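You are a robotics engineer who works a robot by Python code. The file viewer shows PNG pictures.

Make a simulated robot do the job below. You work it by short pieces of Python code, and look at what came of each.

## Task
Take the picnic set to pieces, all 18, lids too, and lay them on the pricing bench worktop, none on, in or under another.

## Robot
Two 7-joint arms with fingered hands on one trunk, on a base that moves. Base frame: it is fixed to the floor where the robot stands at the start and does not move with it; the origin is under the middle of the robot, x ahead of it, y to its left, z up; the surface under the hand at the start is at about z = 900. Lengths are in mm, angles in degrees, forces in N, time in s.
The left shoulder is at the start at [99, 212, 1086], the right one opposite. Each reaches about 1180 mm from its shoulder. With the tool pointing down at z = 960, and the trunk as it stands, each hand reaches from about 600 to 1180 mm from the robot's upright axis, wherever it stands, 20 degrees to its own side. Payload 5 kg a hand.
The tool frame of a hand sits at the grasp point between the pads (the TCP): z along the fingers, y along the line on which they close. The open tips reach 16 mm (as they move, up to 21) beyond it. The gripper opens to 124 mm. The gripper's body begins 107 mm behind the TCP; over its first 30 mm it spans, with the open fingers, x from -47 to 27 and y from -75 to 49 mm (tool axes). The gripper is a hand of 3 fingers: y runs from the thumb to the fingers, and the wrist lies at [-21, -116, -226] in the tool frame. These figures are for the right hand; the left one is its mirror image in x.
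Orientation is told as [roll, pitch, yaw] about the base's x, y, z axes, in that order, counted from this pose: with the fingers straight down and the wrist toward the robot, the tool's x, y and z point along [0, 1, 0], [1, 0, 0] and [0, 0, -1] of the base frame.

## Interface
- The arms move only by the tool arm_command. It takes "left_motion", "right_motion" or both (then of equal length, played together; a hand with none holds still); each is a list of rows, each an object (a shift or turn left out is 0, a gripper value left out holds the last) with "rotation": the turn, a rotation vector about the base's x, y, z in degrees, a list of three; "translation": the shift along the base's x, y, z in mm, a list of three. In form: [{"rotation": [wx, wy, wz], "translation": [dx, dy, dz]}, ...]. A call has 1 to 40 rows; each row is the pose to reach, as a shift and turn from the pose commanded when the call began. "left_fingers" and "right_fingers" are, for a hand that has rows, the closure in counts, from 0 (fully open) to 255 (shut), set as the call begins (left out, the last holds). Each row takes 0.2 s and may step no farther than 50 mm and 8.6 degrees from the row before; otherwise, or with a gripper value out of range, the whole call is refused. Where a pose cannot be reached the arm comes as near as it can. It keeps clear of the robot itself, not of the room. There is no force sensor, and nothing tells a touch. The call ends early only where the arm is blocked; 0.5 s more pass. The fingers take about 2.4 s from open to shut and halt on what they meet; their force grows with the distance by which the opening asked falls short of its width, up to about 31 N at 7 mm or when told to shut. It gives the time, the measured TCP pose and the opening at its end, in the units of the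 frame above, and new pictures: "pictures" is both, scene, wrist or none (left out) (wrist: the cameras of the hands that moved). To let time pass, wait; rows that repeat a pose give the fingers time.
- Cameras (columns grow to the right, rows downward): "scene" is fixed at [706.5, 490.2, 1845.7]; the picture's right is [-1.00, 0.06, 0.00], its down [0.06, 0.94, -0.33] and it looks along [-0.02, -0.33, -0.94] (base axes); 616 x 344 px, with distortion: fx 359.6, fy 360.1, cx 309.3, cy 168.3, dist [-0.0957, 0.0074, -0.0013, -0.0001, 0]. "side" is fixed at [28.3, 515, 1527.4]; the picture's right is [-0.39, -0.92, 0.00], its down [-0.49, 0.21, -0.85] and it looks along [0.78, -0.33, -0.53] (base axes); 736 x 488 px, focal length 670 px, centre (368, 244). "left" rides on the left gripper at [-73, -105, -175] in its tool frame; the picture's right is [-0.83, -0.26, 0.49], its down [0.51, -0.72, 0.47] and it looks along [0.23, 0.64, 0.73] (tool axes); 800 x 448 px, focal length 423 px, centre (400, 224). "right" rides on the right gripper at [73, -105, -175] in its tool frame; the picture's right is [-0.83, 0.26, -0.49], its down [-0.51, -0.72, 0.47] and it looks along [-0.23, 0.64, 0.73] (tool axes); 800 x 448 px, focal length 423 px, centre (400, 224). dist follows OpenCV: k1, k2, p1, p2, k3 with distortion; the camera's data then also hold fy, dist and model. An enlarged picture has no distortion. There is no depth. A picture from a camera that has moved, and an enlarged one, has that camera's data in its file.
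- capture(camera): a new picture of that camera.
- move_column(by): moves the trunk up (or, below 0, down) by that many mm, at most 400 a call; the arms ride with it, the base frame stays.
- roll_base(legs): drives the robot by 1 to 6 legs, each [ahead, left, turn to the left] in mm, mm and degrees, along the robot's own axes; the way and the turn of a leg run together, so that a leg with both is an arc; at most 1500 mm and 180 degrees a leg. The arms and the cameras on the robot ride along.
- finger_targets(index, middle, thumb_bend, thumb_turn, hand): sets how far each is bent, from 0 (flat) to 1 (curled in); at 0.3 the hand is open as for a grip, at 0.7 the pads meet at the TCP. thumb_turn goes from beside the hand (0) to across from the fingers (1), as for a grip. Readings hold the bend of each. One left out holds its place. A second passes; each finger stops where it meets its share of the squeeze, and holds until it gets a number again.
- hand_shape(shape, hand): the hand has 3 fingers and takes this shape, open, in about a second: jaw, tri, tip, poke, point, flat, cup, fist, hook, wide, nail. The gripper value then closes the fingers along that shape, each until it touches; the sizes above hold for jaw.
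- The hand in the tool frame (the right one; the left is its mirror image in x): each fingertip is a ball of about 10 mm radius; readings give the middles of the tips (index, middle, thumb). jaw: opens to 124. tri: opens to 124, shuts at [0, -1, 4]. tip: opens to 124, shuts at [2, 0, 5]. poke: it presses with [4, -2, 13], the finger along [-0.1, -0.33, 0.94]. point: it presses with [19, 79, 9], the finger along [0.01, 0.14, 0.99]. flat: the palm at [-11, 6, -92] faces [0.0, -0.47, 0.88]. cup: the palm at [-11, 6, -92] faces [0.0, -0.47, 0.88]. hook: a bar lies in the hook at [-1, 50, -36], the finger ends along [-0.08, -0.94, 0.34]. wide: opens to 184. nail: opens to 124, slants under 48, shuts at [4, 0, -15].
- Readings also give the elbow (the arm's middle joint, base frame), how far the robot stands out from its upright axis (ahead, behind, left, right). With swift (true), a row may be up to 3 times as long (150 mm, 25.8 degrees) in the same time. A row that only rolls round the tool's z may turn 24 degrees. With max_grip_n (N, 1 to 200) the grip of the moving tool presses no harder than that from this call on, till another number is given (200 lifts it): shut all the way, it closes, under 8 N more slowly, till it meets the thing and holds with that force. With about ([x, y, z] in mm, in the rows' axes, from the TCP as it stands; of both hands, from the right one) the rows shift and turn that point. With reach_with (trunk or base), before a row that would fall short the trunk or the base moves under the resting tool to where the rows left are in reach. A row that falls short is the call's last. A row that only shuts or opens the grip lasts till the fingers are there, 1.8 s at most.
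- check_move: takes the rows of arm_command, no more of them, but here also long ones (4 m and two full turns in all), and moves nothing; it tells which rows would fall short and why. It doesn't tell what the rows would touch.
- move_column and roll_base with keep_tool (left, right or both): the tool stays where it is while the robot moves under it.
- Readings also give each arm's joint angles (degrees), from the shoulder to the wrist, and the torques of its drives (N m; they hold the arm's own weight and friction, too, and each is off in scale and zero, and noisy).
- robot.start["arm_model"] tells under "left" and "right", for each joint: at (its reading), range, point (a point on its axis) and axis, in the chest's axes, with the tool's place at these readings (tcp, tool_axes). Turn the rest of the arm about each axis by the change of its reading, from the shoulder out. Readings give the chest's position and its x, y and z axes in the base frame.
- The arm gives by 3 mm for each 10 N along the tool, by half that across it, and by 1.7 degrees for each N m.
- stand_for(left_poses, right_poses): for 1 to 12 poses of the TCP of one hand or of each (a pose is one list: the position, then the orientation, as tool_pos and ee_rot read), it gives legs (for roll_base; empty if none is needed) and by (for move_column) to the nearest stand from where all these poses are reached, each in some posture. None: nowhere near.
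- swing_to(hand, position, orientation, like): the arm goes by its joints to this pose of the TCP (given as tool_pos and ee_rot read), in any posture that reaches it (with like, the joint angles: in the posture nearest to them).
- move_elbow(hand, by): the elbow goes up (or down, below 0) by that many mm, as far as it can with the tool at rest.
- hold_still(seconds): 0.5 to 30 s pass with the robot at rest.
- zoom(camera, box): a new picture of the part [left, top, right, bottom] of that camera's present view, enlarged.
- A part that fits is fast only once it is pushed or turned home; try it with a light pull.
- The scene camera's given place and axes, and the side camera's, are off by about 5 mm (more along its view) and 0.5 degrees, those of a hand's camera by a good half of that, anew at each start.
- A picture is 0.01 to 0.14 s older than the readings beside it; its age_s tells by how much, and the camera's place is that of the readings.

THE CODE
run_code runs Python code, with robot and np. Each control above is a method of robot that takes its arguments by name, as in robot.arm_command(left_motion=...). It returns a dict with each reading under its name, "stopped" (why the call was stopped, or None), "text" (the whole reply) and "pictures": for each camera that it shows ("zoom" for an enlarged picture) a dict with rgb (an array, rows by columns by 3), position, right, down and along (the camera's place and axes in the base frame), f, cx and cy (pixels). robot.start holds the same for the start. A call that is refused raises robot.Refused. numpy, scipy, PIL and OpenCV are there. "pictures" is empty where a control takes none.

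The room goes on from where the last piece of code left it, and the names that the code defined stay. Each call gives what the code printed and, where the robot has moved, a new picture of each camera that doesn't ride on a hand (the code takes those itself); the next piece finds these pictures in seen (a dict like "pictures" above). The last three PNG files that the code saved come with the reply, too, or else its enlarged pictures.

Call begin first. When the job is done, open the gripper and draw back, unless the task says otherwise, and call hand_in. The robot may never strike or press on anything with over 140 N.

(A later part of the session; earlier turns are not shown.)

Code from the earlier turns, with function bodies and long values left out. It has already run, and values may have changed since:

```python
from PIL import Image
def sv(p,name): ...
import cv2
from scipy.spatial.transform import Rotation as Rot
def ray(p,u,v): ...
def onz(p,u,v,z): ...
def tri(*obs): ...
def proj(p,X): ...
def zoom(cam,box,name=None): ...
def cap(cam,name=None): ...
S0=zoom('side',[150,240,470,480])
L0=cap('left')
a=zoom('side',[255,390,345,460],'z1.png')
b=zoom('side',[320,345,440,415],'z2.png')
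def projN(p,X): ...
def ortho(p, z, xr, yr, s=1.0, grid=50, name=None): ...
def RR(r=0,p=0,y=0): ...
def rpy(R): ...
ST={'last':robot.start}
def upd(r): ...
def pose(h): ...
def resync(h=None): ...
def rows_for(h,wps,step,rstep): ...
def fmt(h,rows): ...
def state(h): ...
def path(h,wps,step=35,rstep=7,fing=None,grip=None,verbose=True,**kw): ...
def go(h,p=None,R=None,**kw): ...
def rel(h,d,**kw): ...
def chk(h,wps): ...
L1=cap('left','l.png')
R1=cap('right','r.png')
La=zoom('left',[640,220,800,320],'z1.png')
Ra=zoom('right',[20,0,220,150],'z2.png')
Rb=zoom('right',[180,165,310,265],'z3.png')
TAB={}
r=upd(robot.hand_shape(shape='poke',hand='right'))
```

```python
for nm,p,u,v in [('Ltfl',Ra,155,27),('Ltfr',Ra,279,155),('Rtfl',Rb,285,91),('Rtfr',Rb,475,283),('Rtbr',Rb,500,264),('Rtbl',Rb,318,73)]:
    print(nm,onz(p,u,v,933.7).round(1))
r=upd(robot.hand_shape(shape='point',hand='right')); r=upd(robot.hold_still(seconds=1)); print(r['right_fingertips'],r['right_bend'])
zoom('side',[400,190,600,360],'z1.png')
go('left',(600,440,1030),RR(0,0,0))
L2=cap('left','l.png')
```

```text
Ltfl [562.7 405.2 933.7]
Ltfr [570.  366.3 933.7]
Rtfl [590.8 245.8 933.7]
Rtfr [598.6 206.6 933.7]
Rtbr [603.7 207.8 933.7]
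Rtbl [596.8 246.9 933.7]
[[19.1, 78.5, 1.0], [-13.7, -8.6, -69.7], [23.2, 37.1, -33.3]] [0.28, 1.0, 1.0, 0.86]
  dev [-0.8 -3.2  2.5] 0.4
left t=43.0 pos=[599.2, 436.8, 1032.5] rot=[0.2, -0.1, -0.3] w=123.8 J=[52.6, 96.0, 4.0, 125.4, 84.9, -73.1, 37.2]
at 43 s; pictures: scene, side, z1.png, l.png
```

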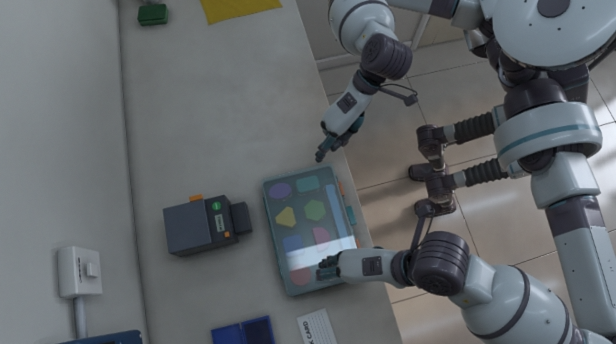

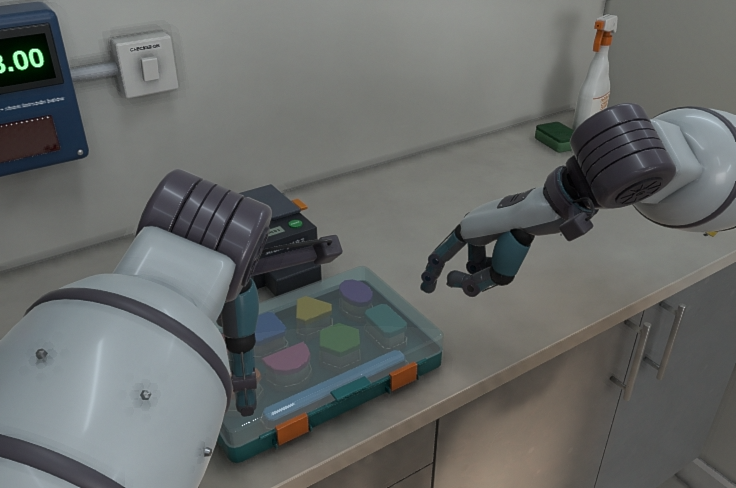

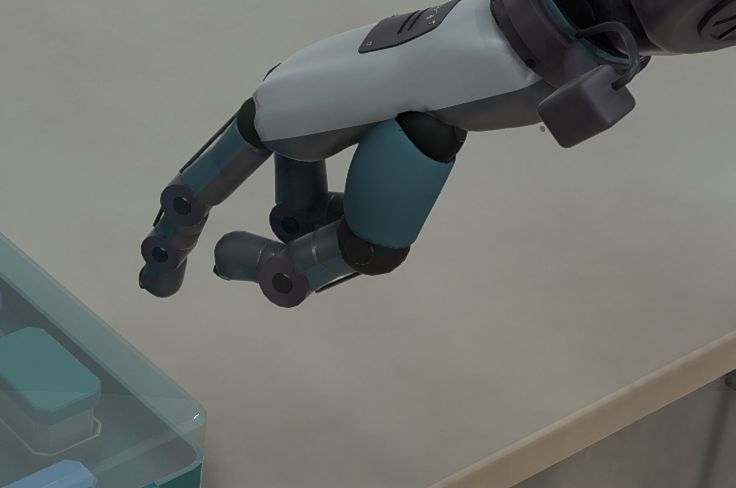

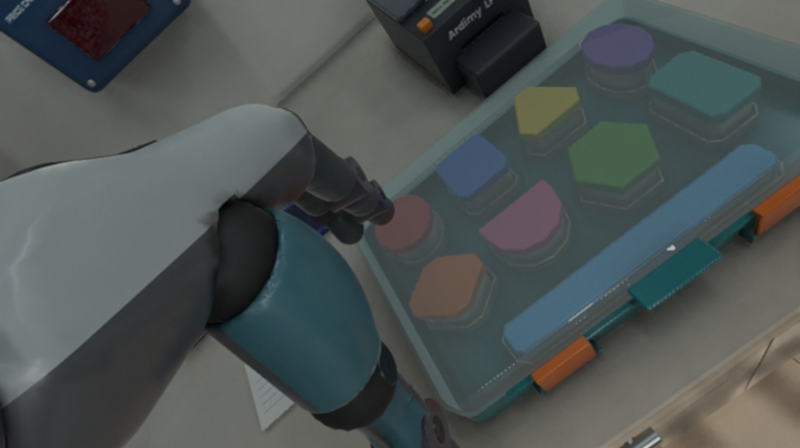

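```python
th=np.radians(10.3); U=np.array([np.cos(th),np.sin(th),0]); W=np.array([-np.sin(th),np.cos(th),0]); Z=np.array([0,0,1.])
def still(s=0.5): return upd(robot.hold_still(seconds=s))
def tips(h):
    p,R=pose(h); return np.array([p+R@np.array(t) for t in ST['last'][h+'_fingertips']])
go('left',(600,450,1060),RR(0,0,-15))
LR=np.array([594.7,226.2,933.7]); LL=np.array([566.4,385.7,933.7])
Rp=RR(0,-3,10.3); tp=np.array([19.1,78.5,1.0])
def tipgo(h,X,R,t,**kw): return go(h,np.array(X)-R@t,R,**kw)
print(chk('right',[(LR+Z*60-Rp@tp,Rp),(LR+Z*5-Rp@tp,Rp),(LR-U*30-Rp@tp,Rp)]))
tipgo('right',LR-8*U+Z*70,Rp,tp)
tipgo('right',LR-5*U+Z*22,Rp,tp,step=15); still()
print(tips('right'),state('right'))
s1=zoom('side',[350,310,460,410],'z1.png')
r1=cap('right','r.png'); l1=cap('left','l.png')
```

```text
left t=44.4 pos=[599.8, 448.2, 1062.1] rot=[0.2, -0.2, -15.1] w=123.8 J=[53.3, 94.7, 6.6, 119.6, 95.7, -72.5, 16.6]
every row is in reach
right fingertips at the last pose, as now bent (base frame): [[564.0, 220.0, 935.0], [482.0, 173.0, 1000.0], [521.0, 217.0, 966.0]]
right t=45.7 pos=[511.5, 191.7, 1000.6] rot=[-0.4, -3.2, 10.4] w=119.0 J=[140.1, 10.0, -82.2, 126.2, 68.2, -100.9, 102.8]
right t=46.9 pos=[514.2, 192.7, 953.6] rot=[-0.1, -3.1, 10.7] w=119.0 J=[141.3, 10.0, -88.5, 127.3, 65.9, -96.1, 106.0]
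[[ 587.76443442  224.15046717  957.42678409]
 [ 505.34261136  177.23240781 1022.83319653]
 [ 544.71902639  222.11365204  988.51495276]] right t=47.4 pos=[514.3, 192.7, 953.4] rot=[-0.2, -3.0, 10.6] w=119.0 J=[141.3, 10.0, -88.6, 127.3, 65.8, -96.1, 106.0]
at 47 s; pictures: scene, side, z1.png, r.png, l.png
```

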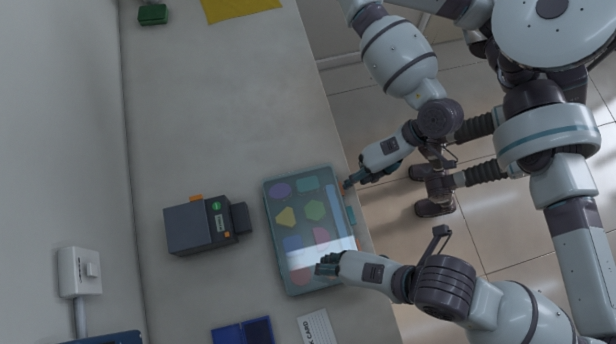

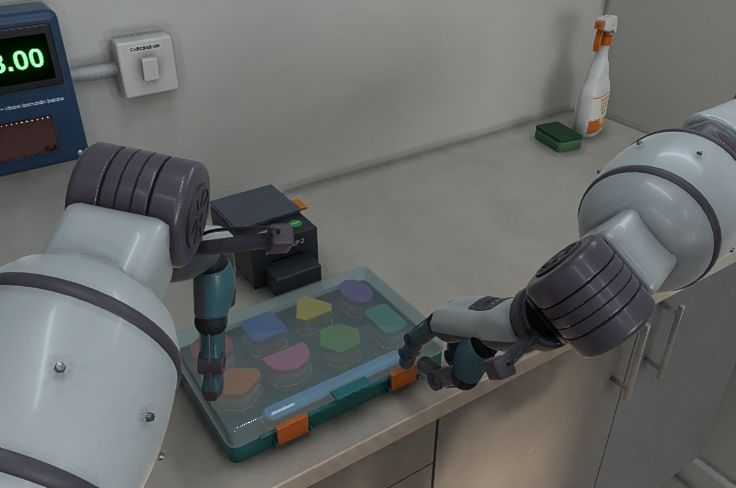

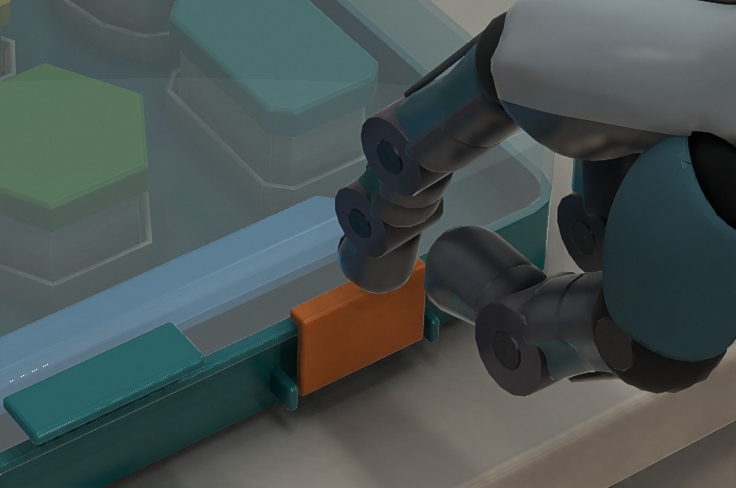

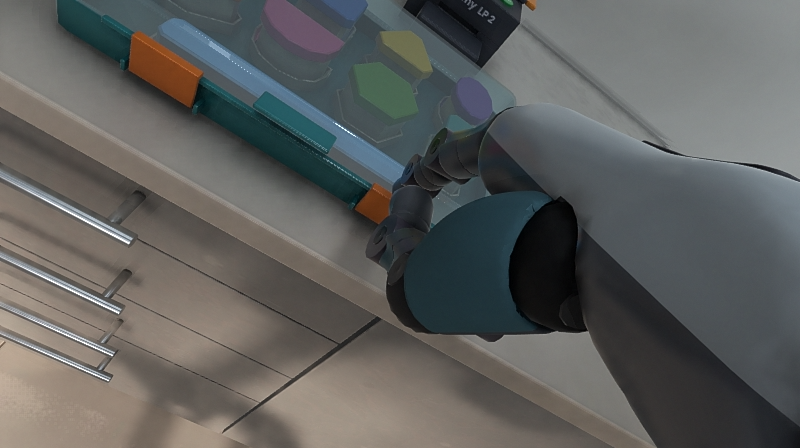

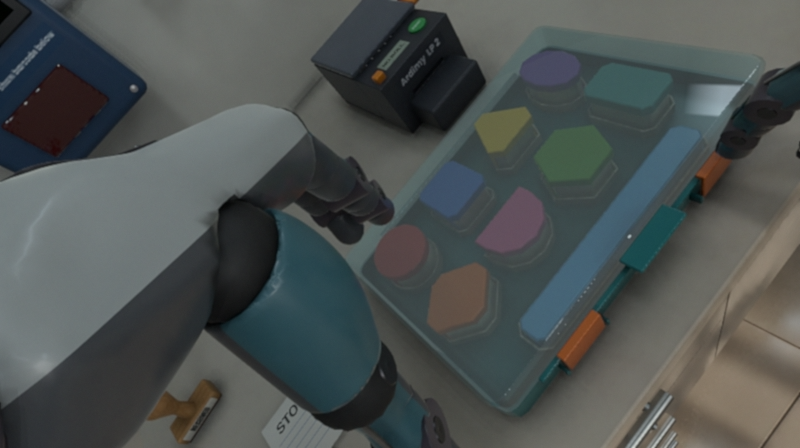

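```python
def mark(p,pts,name,rad=None):
    im=np.ascontiguousarray(np.asarray(p['rgb']).astype(np.uint8)).copy()
    for i,X in enumerate(pts):
        u,v=projN(p,np.array(X,float)); c=(int(round(float(u))),int(round(float(v))))
        cv2.drawMarker(im,c,(255,0,0),cv2.MARKER_CROSS,9,1)
        if rad is not None and rad[i]:
            cv2.circle(im,c,int(round(rad[i]*p['f']/((np.array(X)-p['position'])@p['along']))),(255,255,0),1)
    Image.fromarray(im).save(name)
T=tips('right')[0]
pts=[T,LR+W*19.5,LR-W*19.5]
mark(s1,pts,'z1.png',[10,0,0])
l2=zoom('left',[660,100,800,210]); mark(l2,pts,'z2.png',[10,0,0])
c2=zoom('scene',[310,160,390,220]); mark(c2,pts,'z3.png',[10,0,0])
```

```text
at 47 s; pictures: z1.png, z2.png, z3.png
```

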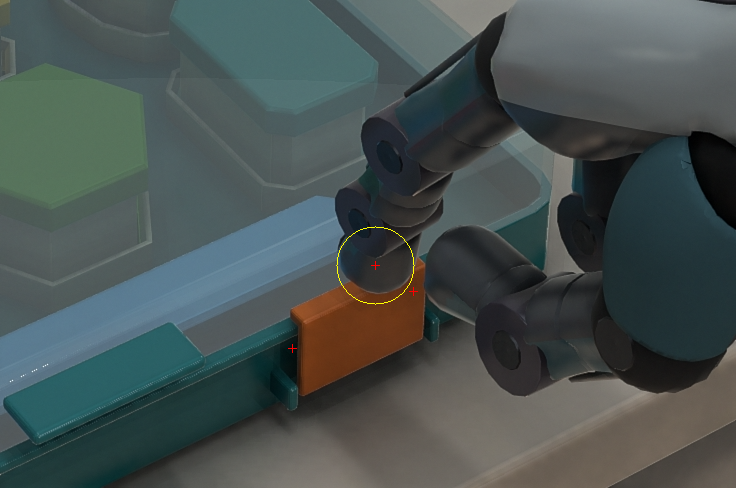

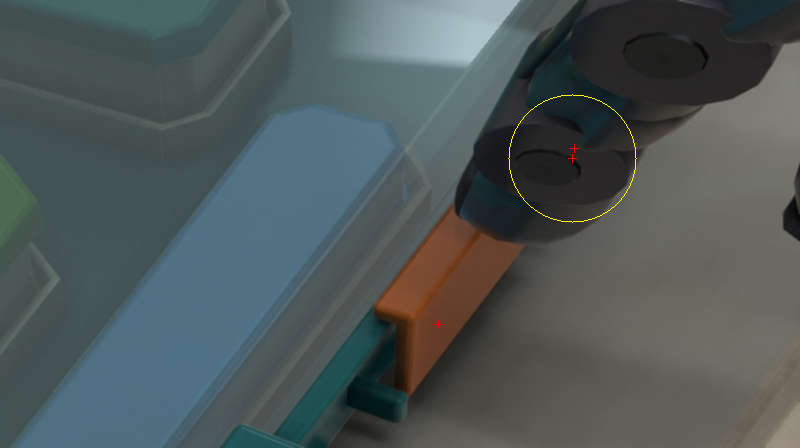

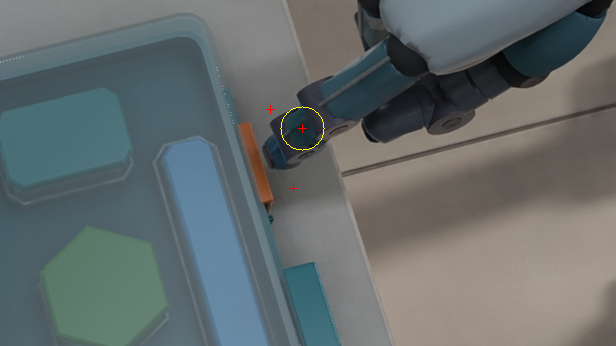

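```python
import pickle
rel('right',[-15,0,100],step=25)
upd(robot.hand_shape(shape='jaw',hand='right'))
path('right',[((650,50,1130),RR(0,0,10))])
VIEWS=[]
def snap(h):
    still(0.6); p=cap(h); p['cam']=h; p['tool']=pose(h); VIEWS.append(p); return p
def camtool(p):
    P,R=p['tool']; C=np.stack([p['right'],p['down'],p['along']],1)
    return R.T@(p['position']-P), R.T@C
CARD=np.array([700,590,900.]); BTN=np.array([925,270,985.])
LP=[((600,680,1060),RR(0,0,10)),((640,700,1120),RR(0,0,-15)),((760,720,1120),RR(0,0,-40)),((620,620,1150),RR(0,10,25)),((700,680,1080),RR(-15,15,-10)),((650,650,1100),RR(15,-10,0)),((720,480,1100),RR(0,0,10)),((800,470,1100),RR(0,5,-25)),((780,380,1130),RR(0,15,30))]
for P,R in LP: print(chk('left',[(P,R)])[:100])
```

```text
right t=48.8 pos=[500.1, 190.9, 1052.6] rot=[-0.1, -3.1, 10.6] w=119.0 J=[147.5, 10.4, -79.6, 124.5, 76.1, -99.6, 102.1]
right t=51.9 pos=[647.8, 49.8, 1130.2] rot=[-0.1, 0.2, 9.9] w=123.5 J=[145.4, 29.5, -76.4, 114.2, 79.2, -94.6, 74.0]
every row is in reach
left fingertips at the last pose, as now bent (base frame): [[671.0, 682.0, 10
every row is in reach
left fingertips at the last pose, as now bent (base frame): [[706.0, 671.0, 11
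every row is in reach
left fingertips at the last pose, as now bent (base frame): [[808.0, 666.0, 11
every row is in reach
left fingertips at the last pose, as now bent (base frame): [[686.0, 640.0, 11
every row is in reach
left fingertips at the last pose, as now bent (base frame): [[765.0, 657.0, 10
every row is in reach
left fingertips at the last pose, as now bent (base frame): [[720.0, 641.0, 11
every row is in reach
left fingertips at the last pose, as now bent (base frame): [[791.0, 482.0, 10
every row is in reach
left fingertips at the last pose, as now bent (base frame): [[859.0, 431.0, 10
every row is in reach
left fingertips at the last pose, as now bent (base frame): [[842.0, 405.0, 11
at 52 s; pictures: scene, side
```

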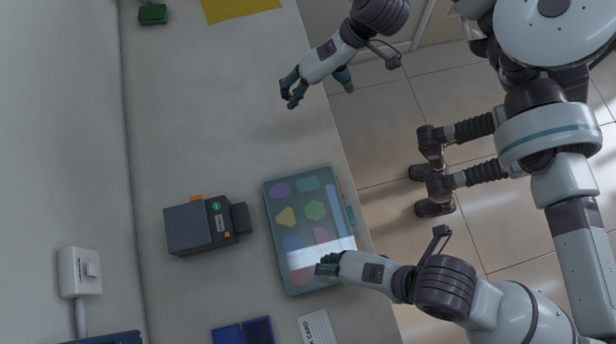

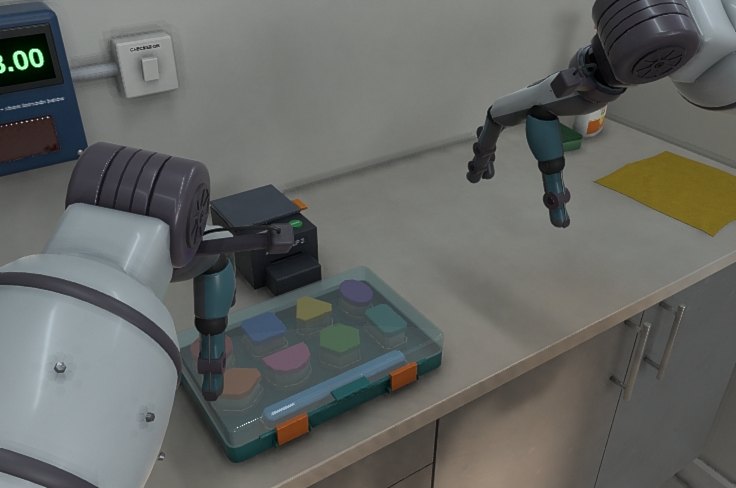

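```python
go('left',(620,500,1150),RR(0,-15,55)); p=snap('left'); sv(p,'l.png')
print(ST['last']['left_elbow'])
```

```text
left t=54.5 pos=[618.9, 497.5, 1150.7] rot=[-0.2, -15.0, 55.0] w=123.8 J=[37.3, 123.4, 15.7, 123.1, 74.7, -87.0, 94.9]
[125.4, 604.7, 1359.7]
at 55 s; pictures: scene, side, l.png
```

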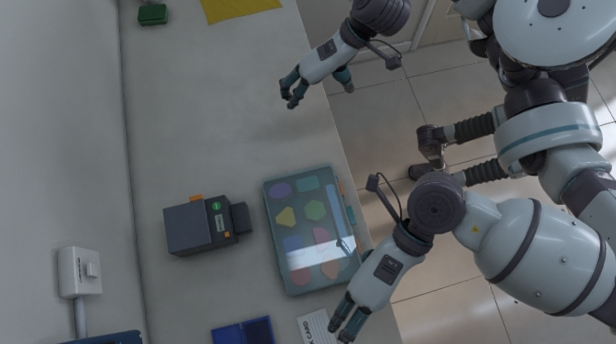

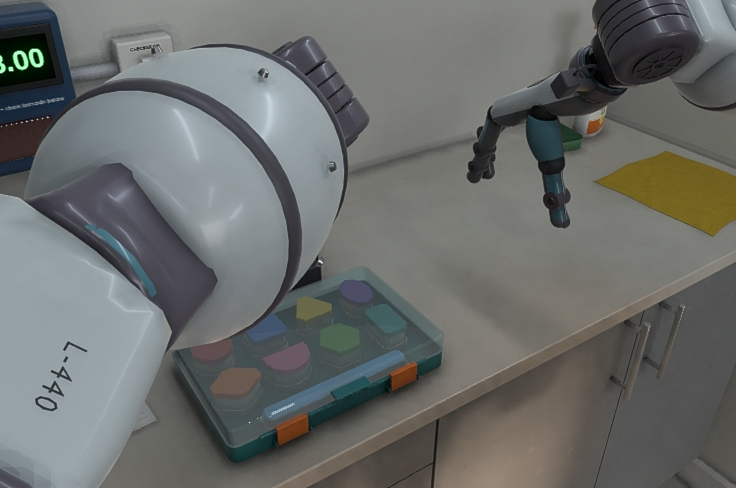

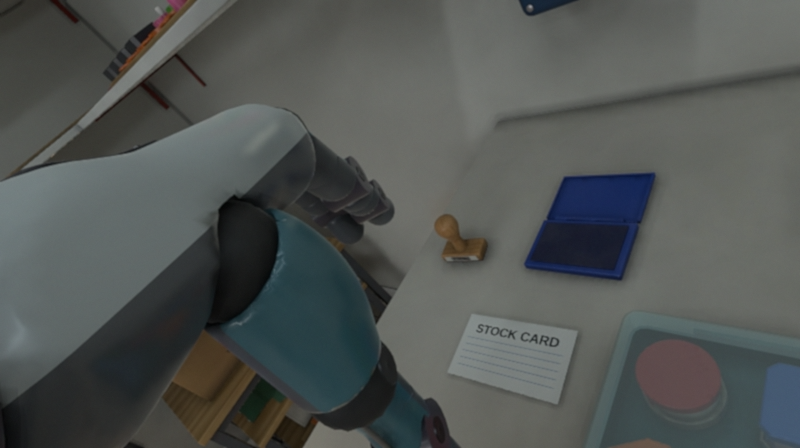

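```python
LP=[((620,600,1150),RR(0,10,25)),((600,640,1060),RR(0,0,10)),((680,640,1080),RR(-15,15,-5)),((720,650,1130),RR(0,10,-30)),((650,620,1100),RR(15,-10,0)),((720,480,1100),RR(0,0,10)),((790,470,1110),RR(0,5,-25)),((760,420,1150),RR(0,20,25)),((700,600,1200),RR(0,15,0))]
for P,R in LP:
    go('left',P,R,verbose=False); snap('left'); print(ST['last']['left_elbow'])
go('left',(480,640,1150),RR(0,0,0))
def mosaic(ps,name,cols=3,s=0.5):
    ims=[cv2.resize(np.asarray(p['rgb']).astype(np.uint8),(int(800*s),int(448*s)),interpolation=cv2.INTER_AREA) for p in ps]
    while len(ims)%cols: ims.append(np.zeros_like(ims[0]))
    Image.fromarray(np.vstack([np.hstack(ims[i:i+cols]) for i in range(0,len(ims),cols)])).save(name)
mosaic(VIEWS,'m1.png')
RP=[((760,120,1100),RR(0,0,10)),((800,150,1130),RR(0,15,45)),((700,250,1130),RR(0,0,35)),((700,400,1100),RR(0,0,40)),((700,380,1150),RR(15,15,25)),((720,330,1130),RR(-10,15,70)),((660,380,1100),RR(20,0,10)),((740,200,1180),RR(0,20,0))]
for P,R in RP: print(chk('right',[(P,R)])[:60])
```

```text
[123.8, 658.8, 1265.8]
[164.1, 673.7, 977.5]
[297.1, 643.4, 1033.5]
[330.8, 630.1, 1089.4]
[108.5, 687.8, 1114.9]
[301.4, 645.8, 1050.5]
[382.1, 597.1, 1055.2]
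[390.3, 586.8, 1157.1]
[301.9, 639.0, 1169.4]
left t=79.7 pos=[477.0, 638.7, 1151.4] rot=[-0.1, 0.0, -0.2] w=123.9 J=[145.6, 101.2, -65.9, 108.4, 95.5, -95.3, 8.1]
every row is in reach
right fingertips at the last pose, as 
every row is in reach
right fingertips at the last pose, as 
every row is in reach
right fingertips at the last pose, as 
every row is in reach
right fingertips at the last pose, as 
every row is in reach
right fingertips at the last pose, as 
every row is in reach
right fingertips at the last pose, as 
every row is in reach
right fingertips at the last pose, as 
every row is in reach
right fingertips at the last pose, as
at 80 s; pictures: scene, side, m1.png
```

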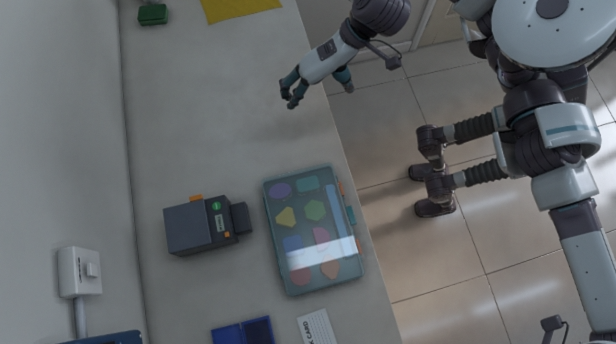

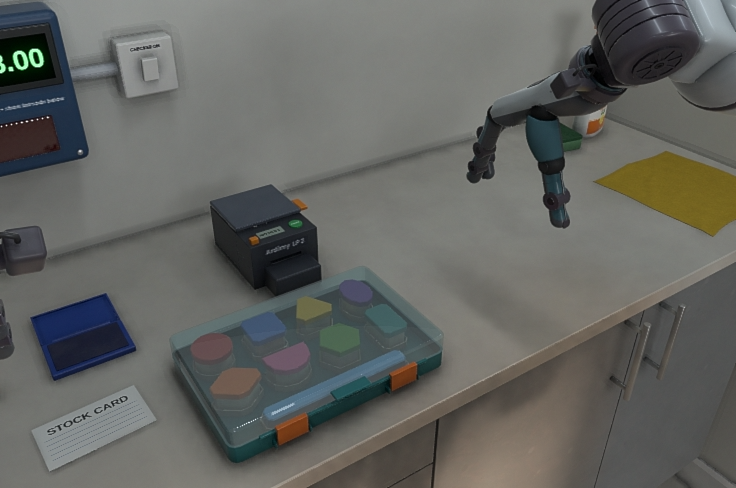

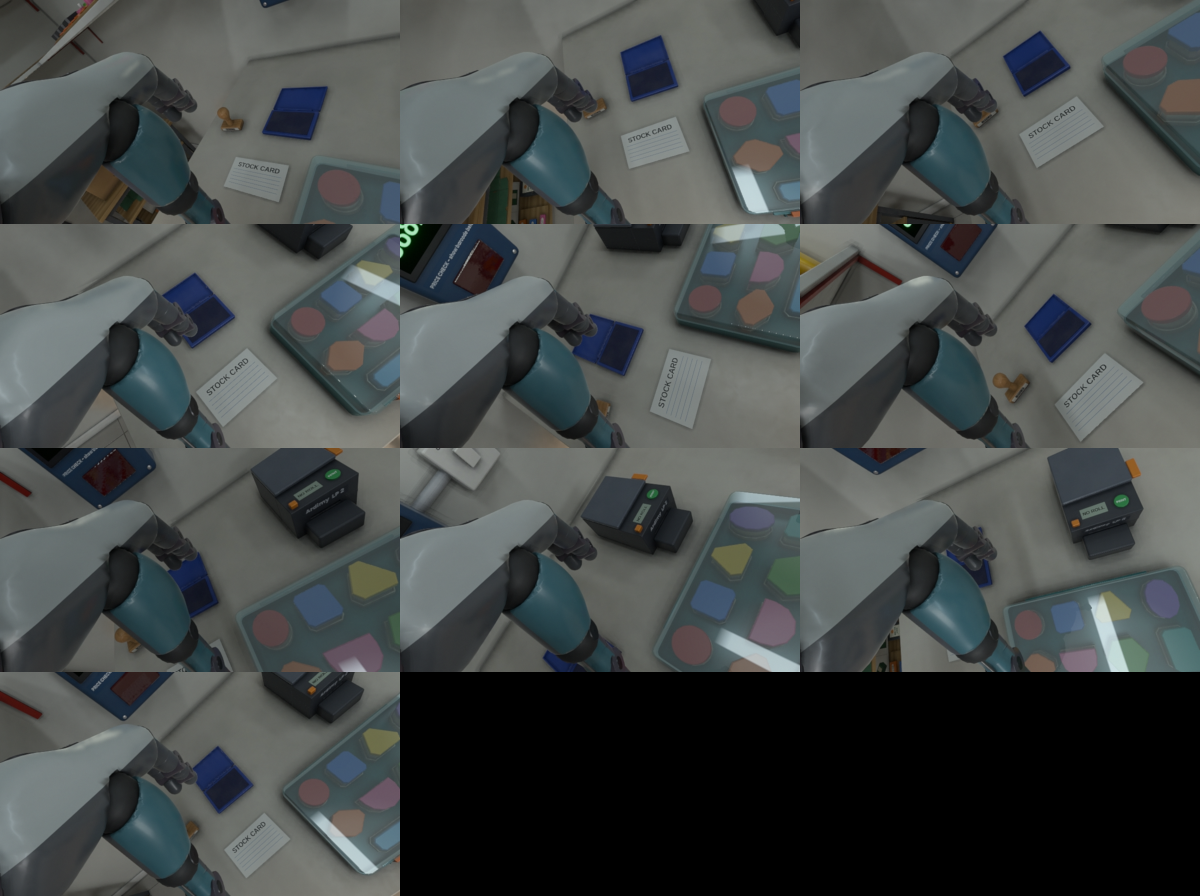

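```python
FIX=[]
for cam,box in [('side',[20,370,180,476]),('side',[200,180,340,272]),('side',[510,100,700,226]),('scene',[270,290,370,344]),('scene',[150,180,270,260]),('scene',[120,0,300,60])]:
    p=zoom(cam,box); p['cam']=cam; FIX.append(p)
n0=len(VIEWS)
for P,R in RP:
    go('right',P,R,verbose=False); snap('right')
go('right',(720,50,1130),RR(0,0,15)); snap('right')
mosaic(VIEWS[n0:],'m1.png')
```

```text
right t=101.2 pos=[722.8, 50.5, 1130.4] rot=[0.0, -0.3, 15.2] w=123.4 J=[150.5, 29.6, -86.1, 104.8, 81.9, -81.9, 62.4]
at 102 s; pictures: scene, side, m1.png
```

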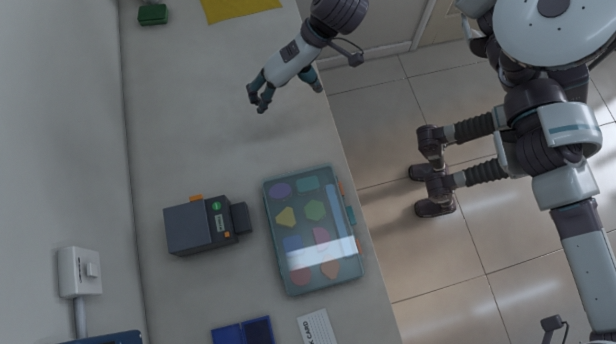

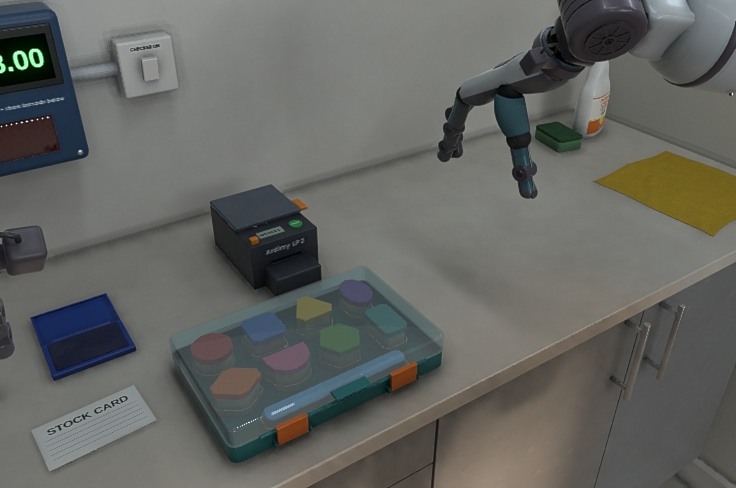

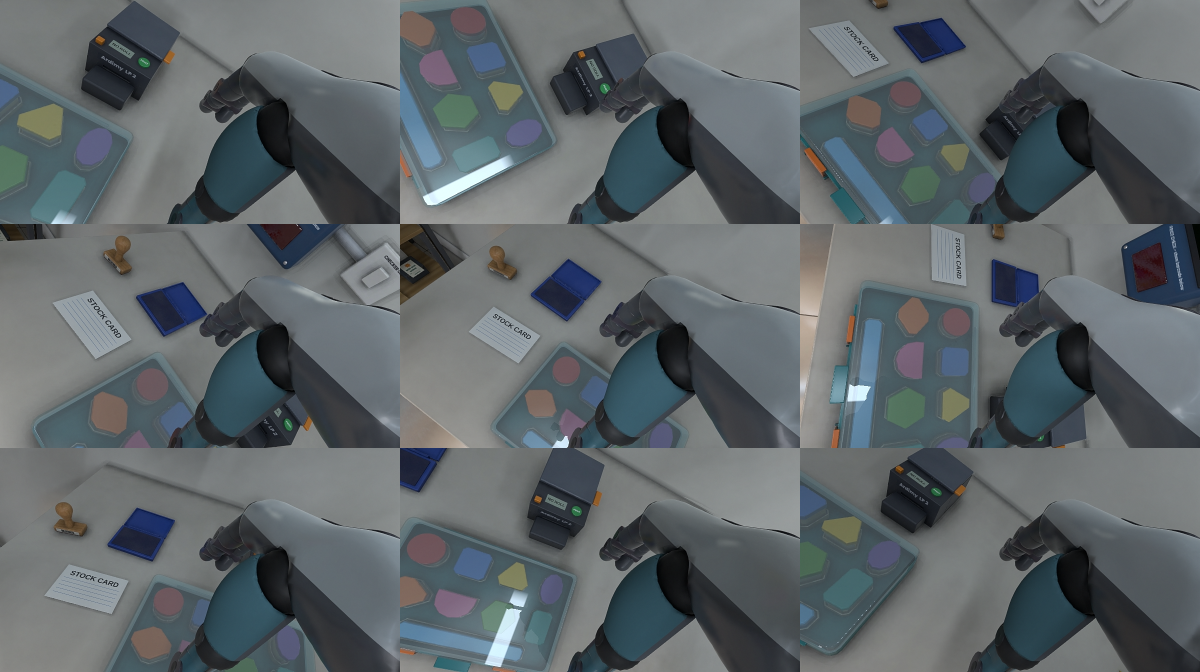

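```python
def blob(p,lo,hi):
    hsv=cv2.cvtColor(np.asarray(p['rgb']).astype(np.uint8),cv2.COLOR_RGB2HSV)
    m=cv2.inRange(hsv,np.array(lo),np.array(hi)); cs,_=cv2.findContours(m,cv2.RETR_EXTERNAL,cv2.CHAIN_APPROX_NONE)
    if not cs: return None
    c=max(cs,key=cv2.contourArea); M=cv2.moments(cv2.convexHull(c))
    return (M['m10']/M['m00'],M['m01']/M['m00'],M['m00']) if M['m00']>20 else None
ob=[]
for i in (6,7,8,10,17,18):
    g=blob(VIEWS[i],(55,150,50),(80,255,255)); print(i,g); ob.append((VIEWS[i],g[0],g[1]))
print(tri(*ob))
BTN=tri(*ob)[0]
o1=ortho(VIEWS[13],900,(600,960),(490,730),2,50)
o2=ortho(VIEWS[10],BTN[2],(800,1160),(170,410),2,50)
Image.fromarray(np.hstack([o1,o2])).save('o1.png')
for i in (0,5,10,15): print(camtool(VIEWS[i]))
```

```text
6 (665.185720543145, 53.652650021901, 380.5)
7 (507.7037037037037, 93.97306397306396, 99.0)
8 (643.6986531986531, 109.54629629629629, 198.0)
10 (287.11536231884054, 125.79014492753622, 287.5)
17 (352.11041666666665, 129.20208333333332, 80.0)
18 (270.9886363636364, 90.35984848484848, 132.0)
(array([920.7, 265.3, 979. ]), [2.0, 1.1, 2.5, 2.3, 2.1, 0.6])
(array([ -70.05976946, -104.08570366, -175.50158118]), array([[-0.82987033,  0.50855417,  0.22954601],
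       [-0.26382303, -0.72002973,  0.64188258],
       [ 0.49167061,  0.47217491,  0.73157329]]))
(array([ -72.66114866, -107.08610458, -174.06939329]), array([[-0.82985124,  0.50781637,  0.23093558],
       [-0.26208119, -0.72026604,  0.64215869],
       [ 0.49250943,  0.47244327,  0.73092656]]))
(array([  73.13523489, -104.43509121, -176.46444157]), array([[-0.83076999, -0.50624827, -0.2312728 ],
       [ 0.2609055 , -0.72120128,  0.64169036],
       [-0.49156452,  0.47280463,  0.7312693 ]]))
(array([  72.63703676, -105.30727501, -173.76475109]), array([[-0.83014647, -0.50727836, -0.23124798],
       [ 0.26265902, -0.72174347,  0.64049849],
       [-0.4917043 ,  0.47101579,  0.7324485 ]]))
at 102 s; pictures: o1.png
```

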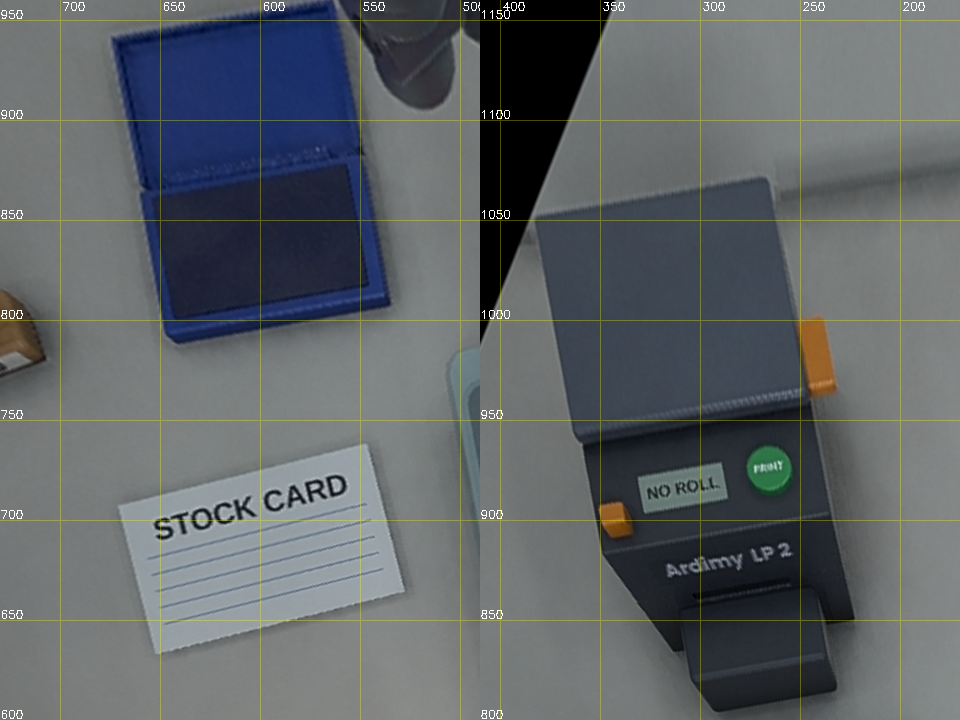

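```python
from scipy.optimize import least_squares
LM={'c1':((707,670,900),13,16),'c2':((737,547,900),13,16),'c3':((664,528,900),13,16),'c4':((634,652,900),13,16),'ct':((706,605,900),13,22),
    'lab':((917,308,977),10,20),'btn':((925.5,265.5,979),10,15)}
def patch(p,X,r,s=2):
    im=ortho(p,X[2],(X[0]-r,X[0]+r),(X[1]-r,X[1]+r),s,0)
    return cv2.GaussianBlur(cv2.cvtColor(im,cv2.COLOR_RGB2GRAY).astype(np.float32),(0,0),1.2)
ALL=VIEWS+FIX
OBS=[]
for k,(X,ref,r) in LM.items():
    X=np.array(X,float); t=patch(VIEWS[ref],X,r); got=[]
    for i,p in enumerate(ALL):
        u,v=projN(p,X); H,Wd=p['rgb'].shape[:2]
        if not(15<u<Wd-15 and 15<v<H-15): continue
        im=patch(p,X,r+22); c=cv2.matchTemplate(im,t,cv2.TM_CCOEFF_NORMED)
        _,mx,_,(cx,cy)=cv2.minMaxLoc(c)
        if mx<0.85 or not(0<cx<c.shape[1]-1 and 0<cy<c.shape[0]-1): continue
        dx=0.5*(c[cy,cx-1]-c[cy,cx+1])/(c[cy,cx-1]-2*mx+c[cy,cx+1]); dy=0.5*(c[cy-1,cx]-c[cy+1,cx])/(c[cy-1,cx]-2*mx+c[cy+1,cx])
        Y=X+np.array([-(cy+dy-44)/2,-(cx+dx-44)/2,0]); u,v=projN(p,Y)
        OBS.append((i,k,float(u),float(v))); got.append((i,round(mx,2),*(Y-X)[:2].round(1)))
    print(k,[tuple(float(x) for x in g) for g in got])
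```

```text
c1 [(0.0, 0.98, -1.4, 4.3), (1.0, 0.97, -0.3, 2.9), (2.0, 0.98, 1.9, 0.5), (4.0, 0.98, 2.0, -0.7), (5.0, 0.97, 2.9, 2.3), (9.0, 0.99, 1.3, 1.0), (12.0, 0.99, -2.6, 1.2), (13.0, 1.0, 0.0, 0.0), (14.0, 0.99, -1.3, 3.1), (15.0, 0.99, -0.7, -3.7), (16.0, 0.99, -0.3, 1.9)]
c2 [(0.0, 0.97, -1.0, 5.0), (1.0, 0.97, -0.3, 4.0), (2.0, 0.96, 1.7, 1.8), (3.0, 0.97, 0.3, 2.8), (4.0, 0.96, 2.3, 1.2), (5.0, 0.97, 3.0, 3.4), (9.0, 0.97, 1.6, 2.4), (12.0, 0.99, -2.4, 1.0), (13.0, 1.0, 0.0, -0.1), (14.0, 0.99, -1.1, 2.9), (15.0, 0.99, -0.7, -3.0), (16.0, 0.99, -0.1, 2.1), (19.0, 0.98, 11.3, -3.1), (22.0, 0.95, 2.9, 1.5)]
c3 [(0.0, 0.99, -0.5, 4.8), (1.0, 0.98, 0.2, 4.1), (2.0, 0.97, 2.4, 1.9), (3.0, 0.95, 1.2, 2.9), (4.0, 0.96, 3.2, 1.2), (5.0, 0.97, 3.4, 3.3), (9.0, 0.98, 2.2, 2.3), (12.0, 0.98, -2.4, 1.0), (13.0, 1.0, -0.0, 0.0), (14.0, 0.99, -1.3, 2.8), (15.0, 0.99, -0.5, -2.9), (16.0, 0.99, -0.0, 2.0), (19.0, 0.86, 10.4, -3.3), (22.0, 0.98, 4.8, 1.3)]
c4 [(0.0, 0.96, -1.1, 4.2), (1.0, 0.97, -0.0, 2.7), (2.0, 0.98, 2.3, 0.3), (4.0, 0.97, 2.9, -0.9), (8.0, 0.97, 1.4, 0.5), (9.0, 0.98, 1.8, 0.8), (13.0, 1.0, -0.0, -0.0), (14.0, 0.99, -1.4, 3.2), (16.0, 0.99, -0.3, 1.9)]
ct [(0.0, 0.94, -1.1, 4.6), (1.0, 0.94, -0.3, 3.6), (2.0, 0.95, 1.8, 1.3), (3.0, 0.95, 0.4, 1.9), (4.0, 0.94, 2.3, 0.5), (5.0, 0.97, 3.0, 2.9), (9.0, 0.94, 1.5, 1.8), (12.0, 0.99, -2.4, 1.0), (13.0, 1.0, 0.0, -0.0), (14.0, 0.99, -1.2, 3.0), (15.0, 0.97, -0.7, -3.3), (16.0, 0.98, -0.2, 2.0), (19.0, 0.98, 10.7, -3.0)]
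lab [(6.0, 0.98, -1.8, -0.2), (7.0, 0.98, 0.7, -1.4), (8.0, 0.99, -3.9, 0.5), (10.0, 1.0, -0.0, 0.0), (11.0, 0.99, -5.5, -4.6), (17.0, 0.99, -2.6, -0.9), (18.0, 0.99, -0.9, 1.6), (20.0, 0.99, 13.3, -11.1), (23.0, 0.97, -1.7, 5.3)]
btn [(6.0, 0.98, -1.6, -0.0), (7.0, 0.98, 0.8, -1.3), (8.0, 0.99, -3.9, 0.9), (10.0, 1.0, 0.0, 0.0), (11.0, 0.95, -5.7, -4.1), (13.0, 0.99, -4.5, -4.8), (17.0, 0.99, -2.8, -0.8), (18.0, 0.99, -0.8, 1.6), (20.0, 0.98, 13.9, -11.6), (23.0, 0.97, -1.5, 6.5)]
at 102 s; pictures: none, as the robot has not moved
```

```python
SIG={'left':(3,.3),'right':(3,.3),'side':(6,.5),'scene':(6,.5)}
CAMS=list(SIG)
def corr(p,d):
    C=np.stack([p['right'],p['down'],p['along']],1)
    u_,_,vt=np.linalg.svd(C); C=u_@vt
    C2=C@Rot.from_rotvec(np.radians(d[3:])).as_matrix()
    q=dict(p); q['position']=np.array(p['position'])+C@d[:3]; q['right'],q['down'],q['along']=C2.T
    return q
def BA(ALL,OBS,LM0,verbose=True):
    keys=list(LM0); vi=sorted({o[0] for o in OBS if ALL[o[0]]['cam'] in('left','right')})
    def unpack(x):
        cal={c:x[6*i:6*i+6] for i,c in enumerate(CAMS)}; L={k:x[24+3*i:27+3*i] for i,k in enumerate(keys)}
        o=24+3*len(keys); N={v:x[o+6*i:o+6*i+6] for i,v in enumerate(vi)}
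        return cal,L,N
    def res(x):
        cal,L,N=unpack(x); r=[]; P={}
        for i in {o[0] for o in OBS}: P[i]=corr(ALL[i],cal[ALL[i]['cam']]+N.get(i,0))
        for i,k,u,v in OBS:
            p=P[i]; a,b_=projN(p,L[k]); s=((L[k]-p['position'])@p['along'])/p['f']/0.35
            r+=[(a-u)*s,(b_-v)*s]
        for c in CAMS: r+=list(cal[c][:3]/SIG[c][0])+list(cal[c][3:]/SIG[c][1])
        for v in vi: r+=list(N[v][:3]/0.4)+list(N[v][3:]/0.08)
        return np.array(r)
    x0=np.concatenate([np.zeros(24)]+[np.array(LM0[k],float) for k in keys]+[np.zeros(6*len(vi))])
    s=least_squares(res,x0,loss='soft_l1'); cal,L,N=unpack(s.x)
    sd=np.sqrt(np.diag(np.linalg.inv(s.jac.T@s.jac)))
    if verbose:
        print('rms',np.sqrt(np.mean(s.fun[:2*len(OBS)]**2)), 'noise',np.std([N[v] for v in vi],0).round(2))
        for i,c in enumerate(CAMS): print(c,cal[c].round(2),sd[6*i:6*i+6].round(2))
        for i,k in enumerate(keys): print(k,L[k].round(1),sd[24+3*i:27+3*i].round(1))
    return cal,L
LM0={k:v[0] for k,v in LM.items()}
for p,c in [(La,'left'),(Ra,'right'),(Rb,'right'),(a,'side'),(b,'side'),(s1,'side'),(c2,'scene'),(l2,'left')]:
    p['cam']=c; ALL.append(p)
iLa,iRa,iRb,ia,ib,is1,ic2,il2=range(len(ALL)-8,len(ALL))
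OBS+=[(iLa,'Ltfl',322,284),(iRa,'Ltfl',155,27),(ia,'Ltfl',207,274),(iLa,'Ltfr',664,117),(iRa,'Ltfr',279,155),(ia,'Ltfr',420,178),
      (iRb,'Rtfl',285,91),(ib,'Rtfl',438,218),(il2,'Rtfl',411,319),(iRb,'Rtfr',475,283),(ib,'Rtfr',594,148),
      (iRa,'tabfl',355,243),(ib,'tabfl',104,368),(iRa,'tabfr',518,413),(ib,'tabfr',316,268),(ic2,'tabfr',316,263)]
LM0.update(Ltfl=(563,405,934),Ltfr=(570,366,934),Rtfl=(591,246,934),Rtfr=(598,207,934),tabfl=(566,324,950),tabfr=(575,276,950))
CAL,LMS=BA(ALL,OBS,LM0)
```

```text
rms 0.27837621587897526 noise [0.14 0.16 0.08 0.08 0.06 0.03]
left [ 1.04 -2.47 -4.77 -0.17  0.12 -0.17] [1.33 1.37 1.04 0.15 0.16 0.13]
right [ 1.56 -1.23 -0.14  0.    0.18 -0.47] [1.28 1.23 1.01 0.15 0.15 0.12]
side [ 0.    1.81  2.4  -0.16 -0.19 -0.41] [2.97 2.95 1.89 0.17 0.17 0.15]
scene [  2.11  -6.1  -17.75   0.24   0.27   0.51] [5.32 5.71 2.58 0.36 0.32 0.12]
c1 [706.4 667.6 902.2] [0.7 0.8 1.2]
c2 [737.3 545.8 902.1] [0.6 0.6 1.1]
c3 [664.7 526.5 902.1] [0.6 0.6 1.1]
c4 [633.9 649.1 902.3] [0.7 0.8 1.3]
ct [706.  603.3 901.9] [0.7 0.7 1.1]
lab [913.3 304.9 981.4] [0.8 0.6 1.3]
btn [921.6 262.9 984. ] [0.9 0.7 1.3]
Ltfl [562.7 400.7 936.5] [0.8 0.7 1.3]
Ltfr [569.9 362.3 936.4] [0.8 0.7 1.2]
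Rtfl [591.9 243.9 937.1] [0.8 0.7 1.5]
Rtfr [599.7 205.  936.5] [1.  0.8 1.7]
tabfl [568.3 325.7 948.7] [0.8 0.7 1.3]
tabfr [577.6 277.6 948.7] [0.8 0.7 1.3]
at 102 s; pictures: none, as the robot has not moved
```

```python
def fixp(p,cam):
    raw=dict(p); raw['cam']=cam
    q=corr(raw,CAL[cam]); q['raw']=raw; return q
def zoom(cam,box,name=None):
    p=robot.zoom(camera=cam,box=[int(round(b)) for b in box])['pictures']['zoom']
    if name: sv(p,name)
    return fixp(p,cam)
def cap(cam,name=None):
    r=upd(robot.capture(camera=cam)); p=r['pictures'][cam]
    if name: sv(p,name)
    return fixp(p,cam)
pts=[T,LMS['Rtfl'],LMS['Rtfr']]
mark(fixp(s1,'side'),pts,'z1.png',[10,0,0]); mark(fixp(l2,'left'),pts,'z2.png',[10,0,0]); mark(fixp(c2,'scene'),pts,'z3.png',[10,0,0])
print(robot.capture(camera='side').keys())
```

```text
dict_keys(['stopped', 'text', 'taken', 'pictures'])
at 102 s; pictures: z1.png, z2.png, z3.png
```

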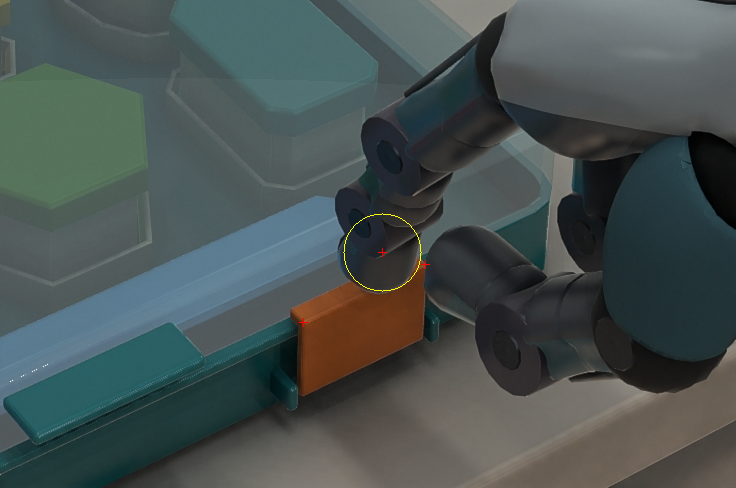

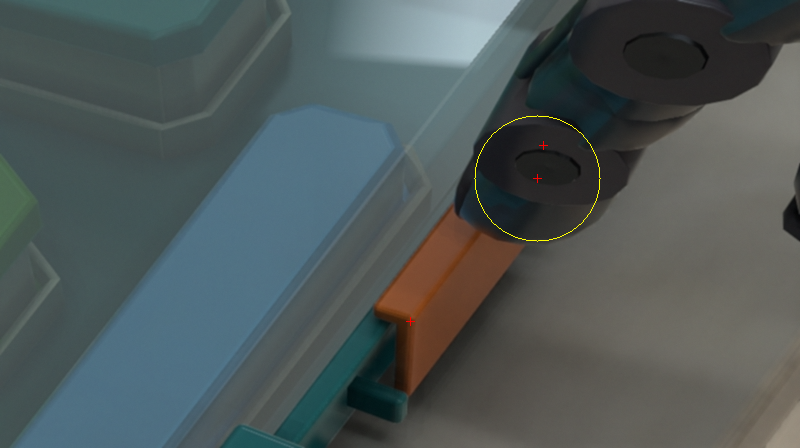

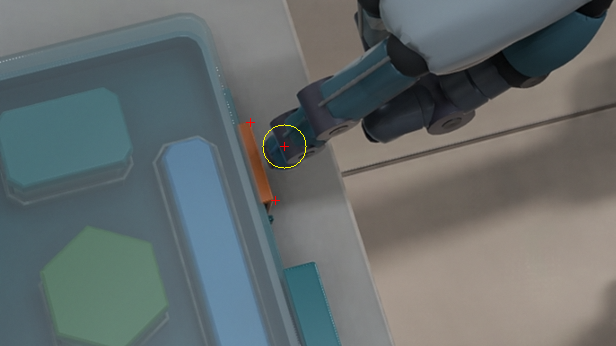

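```python
th=np.radians(10.7); U=np.array([np.cos(th),np.sin(th),0]); W=np.array([-np.sin(th),np.cos(th),0])
LR=(LMS['Rtfl']+LMS['Rtfr'])/2; LL=(LMS['Ltfl']+LMS['Ltfr'])/2
def settle(h,s=0.5):
    still(s); resync(h)
def fine(h,p,R,tol=0.7,n=2,**kw):
    kw.setdefault('verbose',False)
    go(h,p,R,**kw); still()
    for i in range(n):
        resync(h)
        if np.linalg.norm(pose(h)[0]-p)<tol: break
        go(h,p,R,verbose=False); still()
    resync(h)
upd(robot.hand_shape(shape='point',hand='right'))
resync()
path('left',[((600,450,1080),RR(0,0,-15))],verbose=False)
go('left',(590,440,1050),RR(0,0,-20),verbose=False)
Rp=RR(0,-5,10.7)
tipgo('right',LR-10*U+Z*90,Rp,tp,verbose=False); settle('right')
tp=np.array(ST['last']['right_fingertips'][0]); print(tp)
fine('right',LR-8*U+Z*14-Rp@tp,Rp,step=20)
fine('right',LR-3*U+Z*13-Rp@tp,Rp,step=3)
def rep(h,O):
    T=tips(h)[0]; d=T-O; print('tip uwz',np.round([d@U,d@W,d[2]],1),ST['last'][h+'_fingertips'][0],ST['last'][h+'_joint torques'])
rep('right',LR)
zoom('side',[365,335,445,405],'z1.png')
l=cap('left'); u,v=projN(l,LR+Z*10); zoom('left',[u-55,v-35,u+55,v+35],'z2.png')
zoom('scene',[315,165,375,210],'z3.png');
```

```text
dev [ 5.4 -1.2 -2.9] 0.4
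  dev [ 4.9  1.3 -1.9] 0.3
[19.  76.7 -0.5]
tip uwz [-3.   0.5 15.2] [19.0, 76.7, -0.5] [32.52, 7.47, 12.32, -7.82, -1.2, -0.62, 0.42]
at 116 s; pictures: scene, side, z1.png, z2.png, z3.png
```

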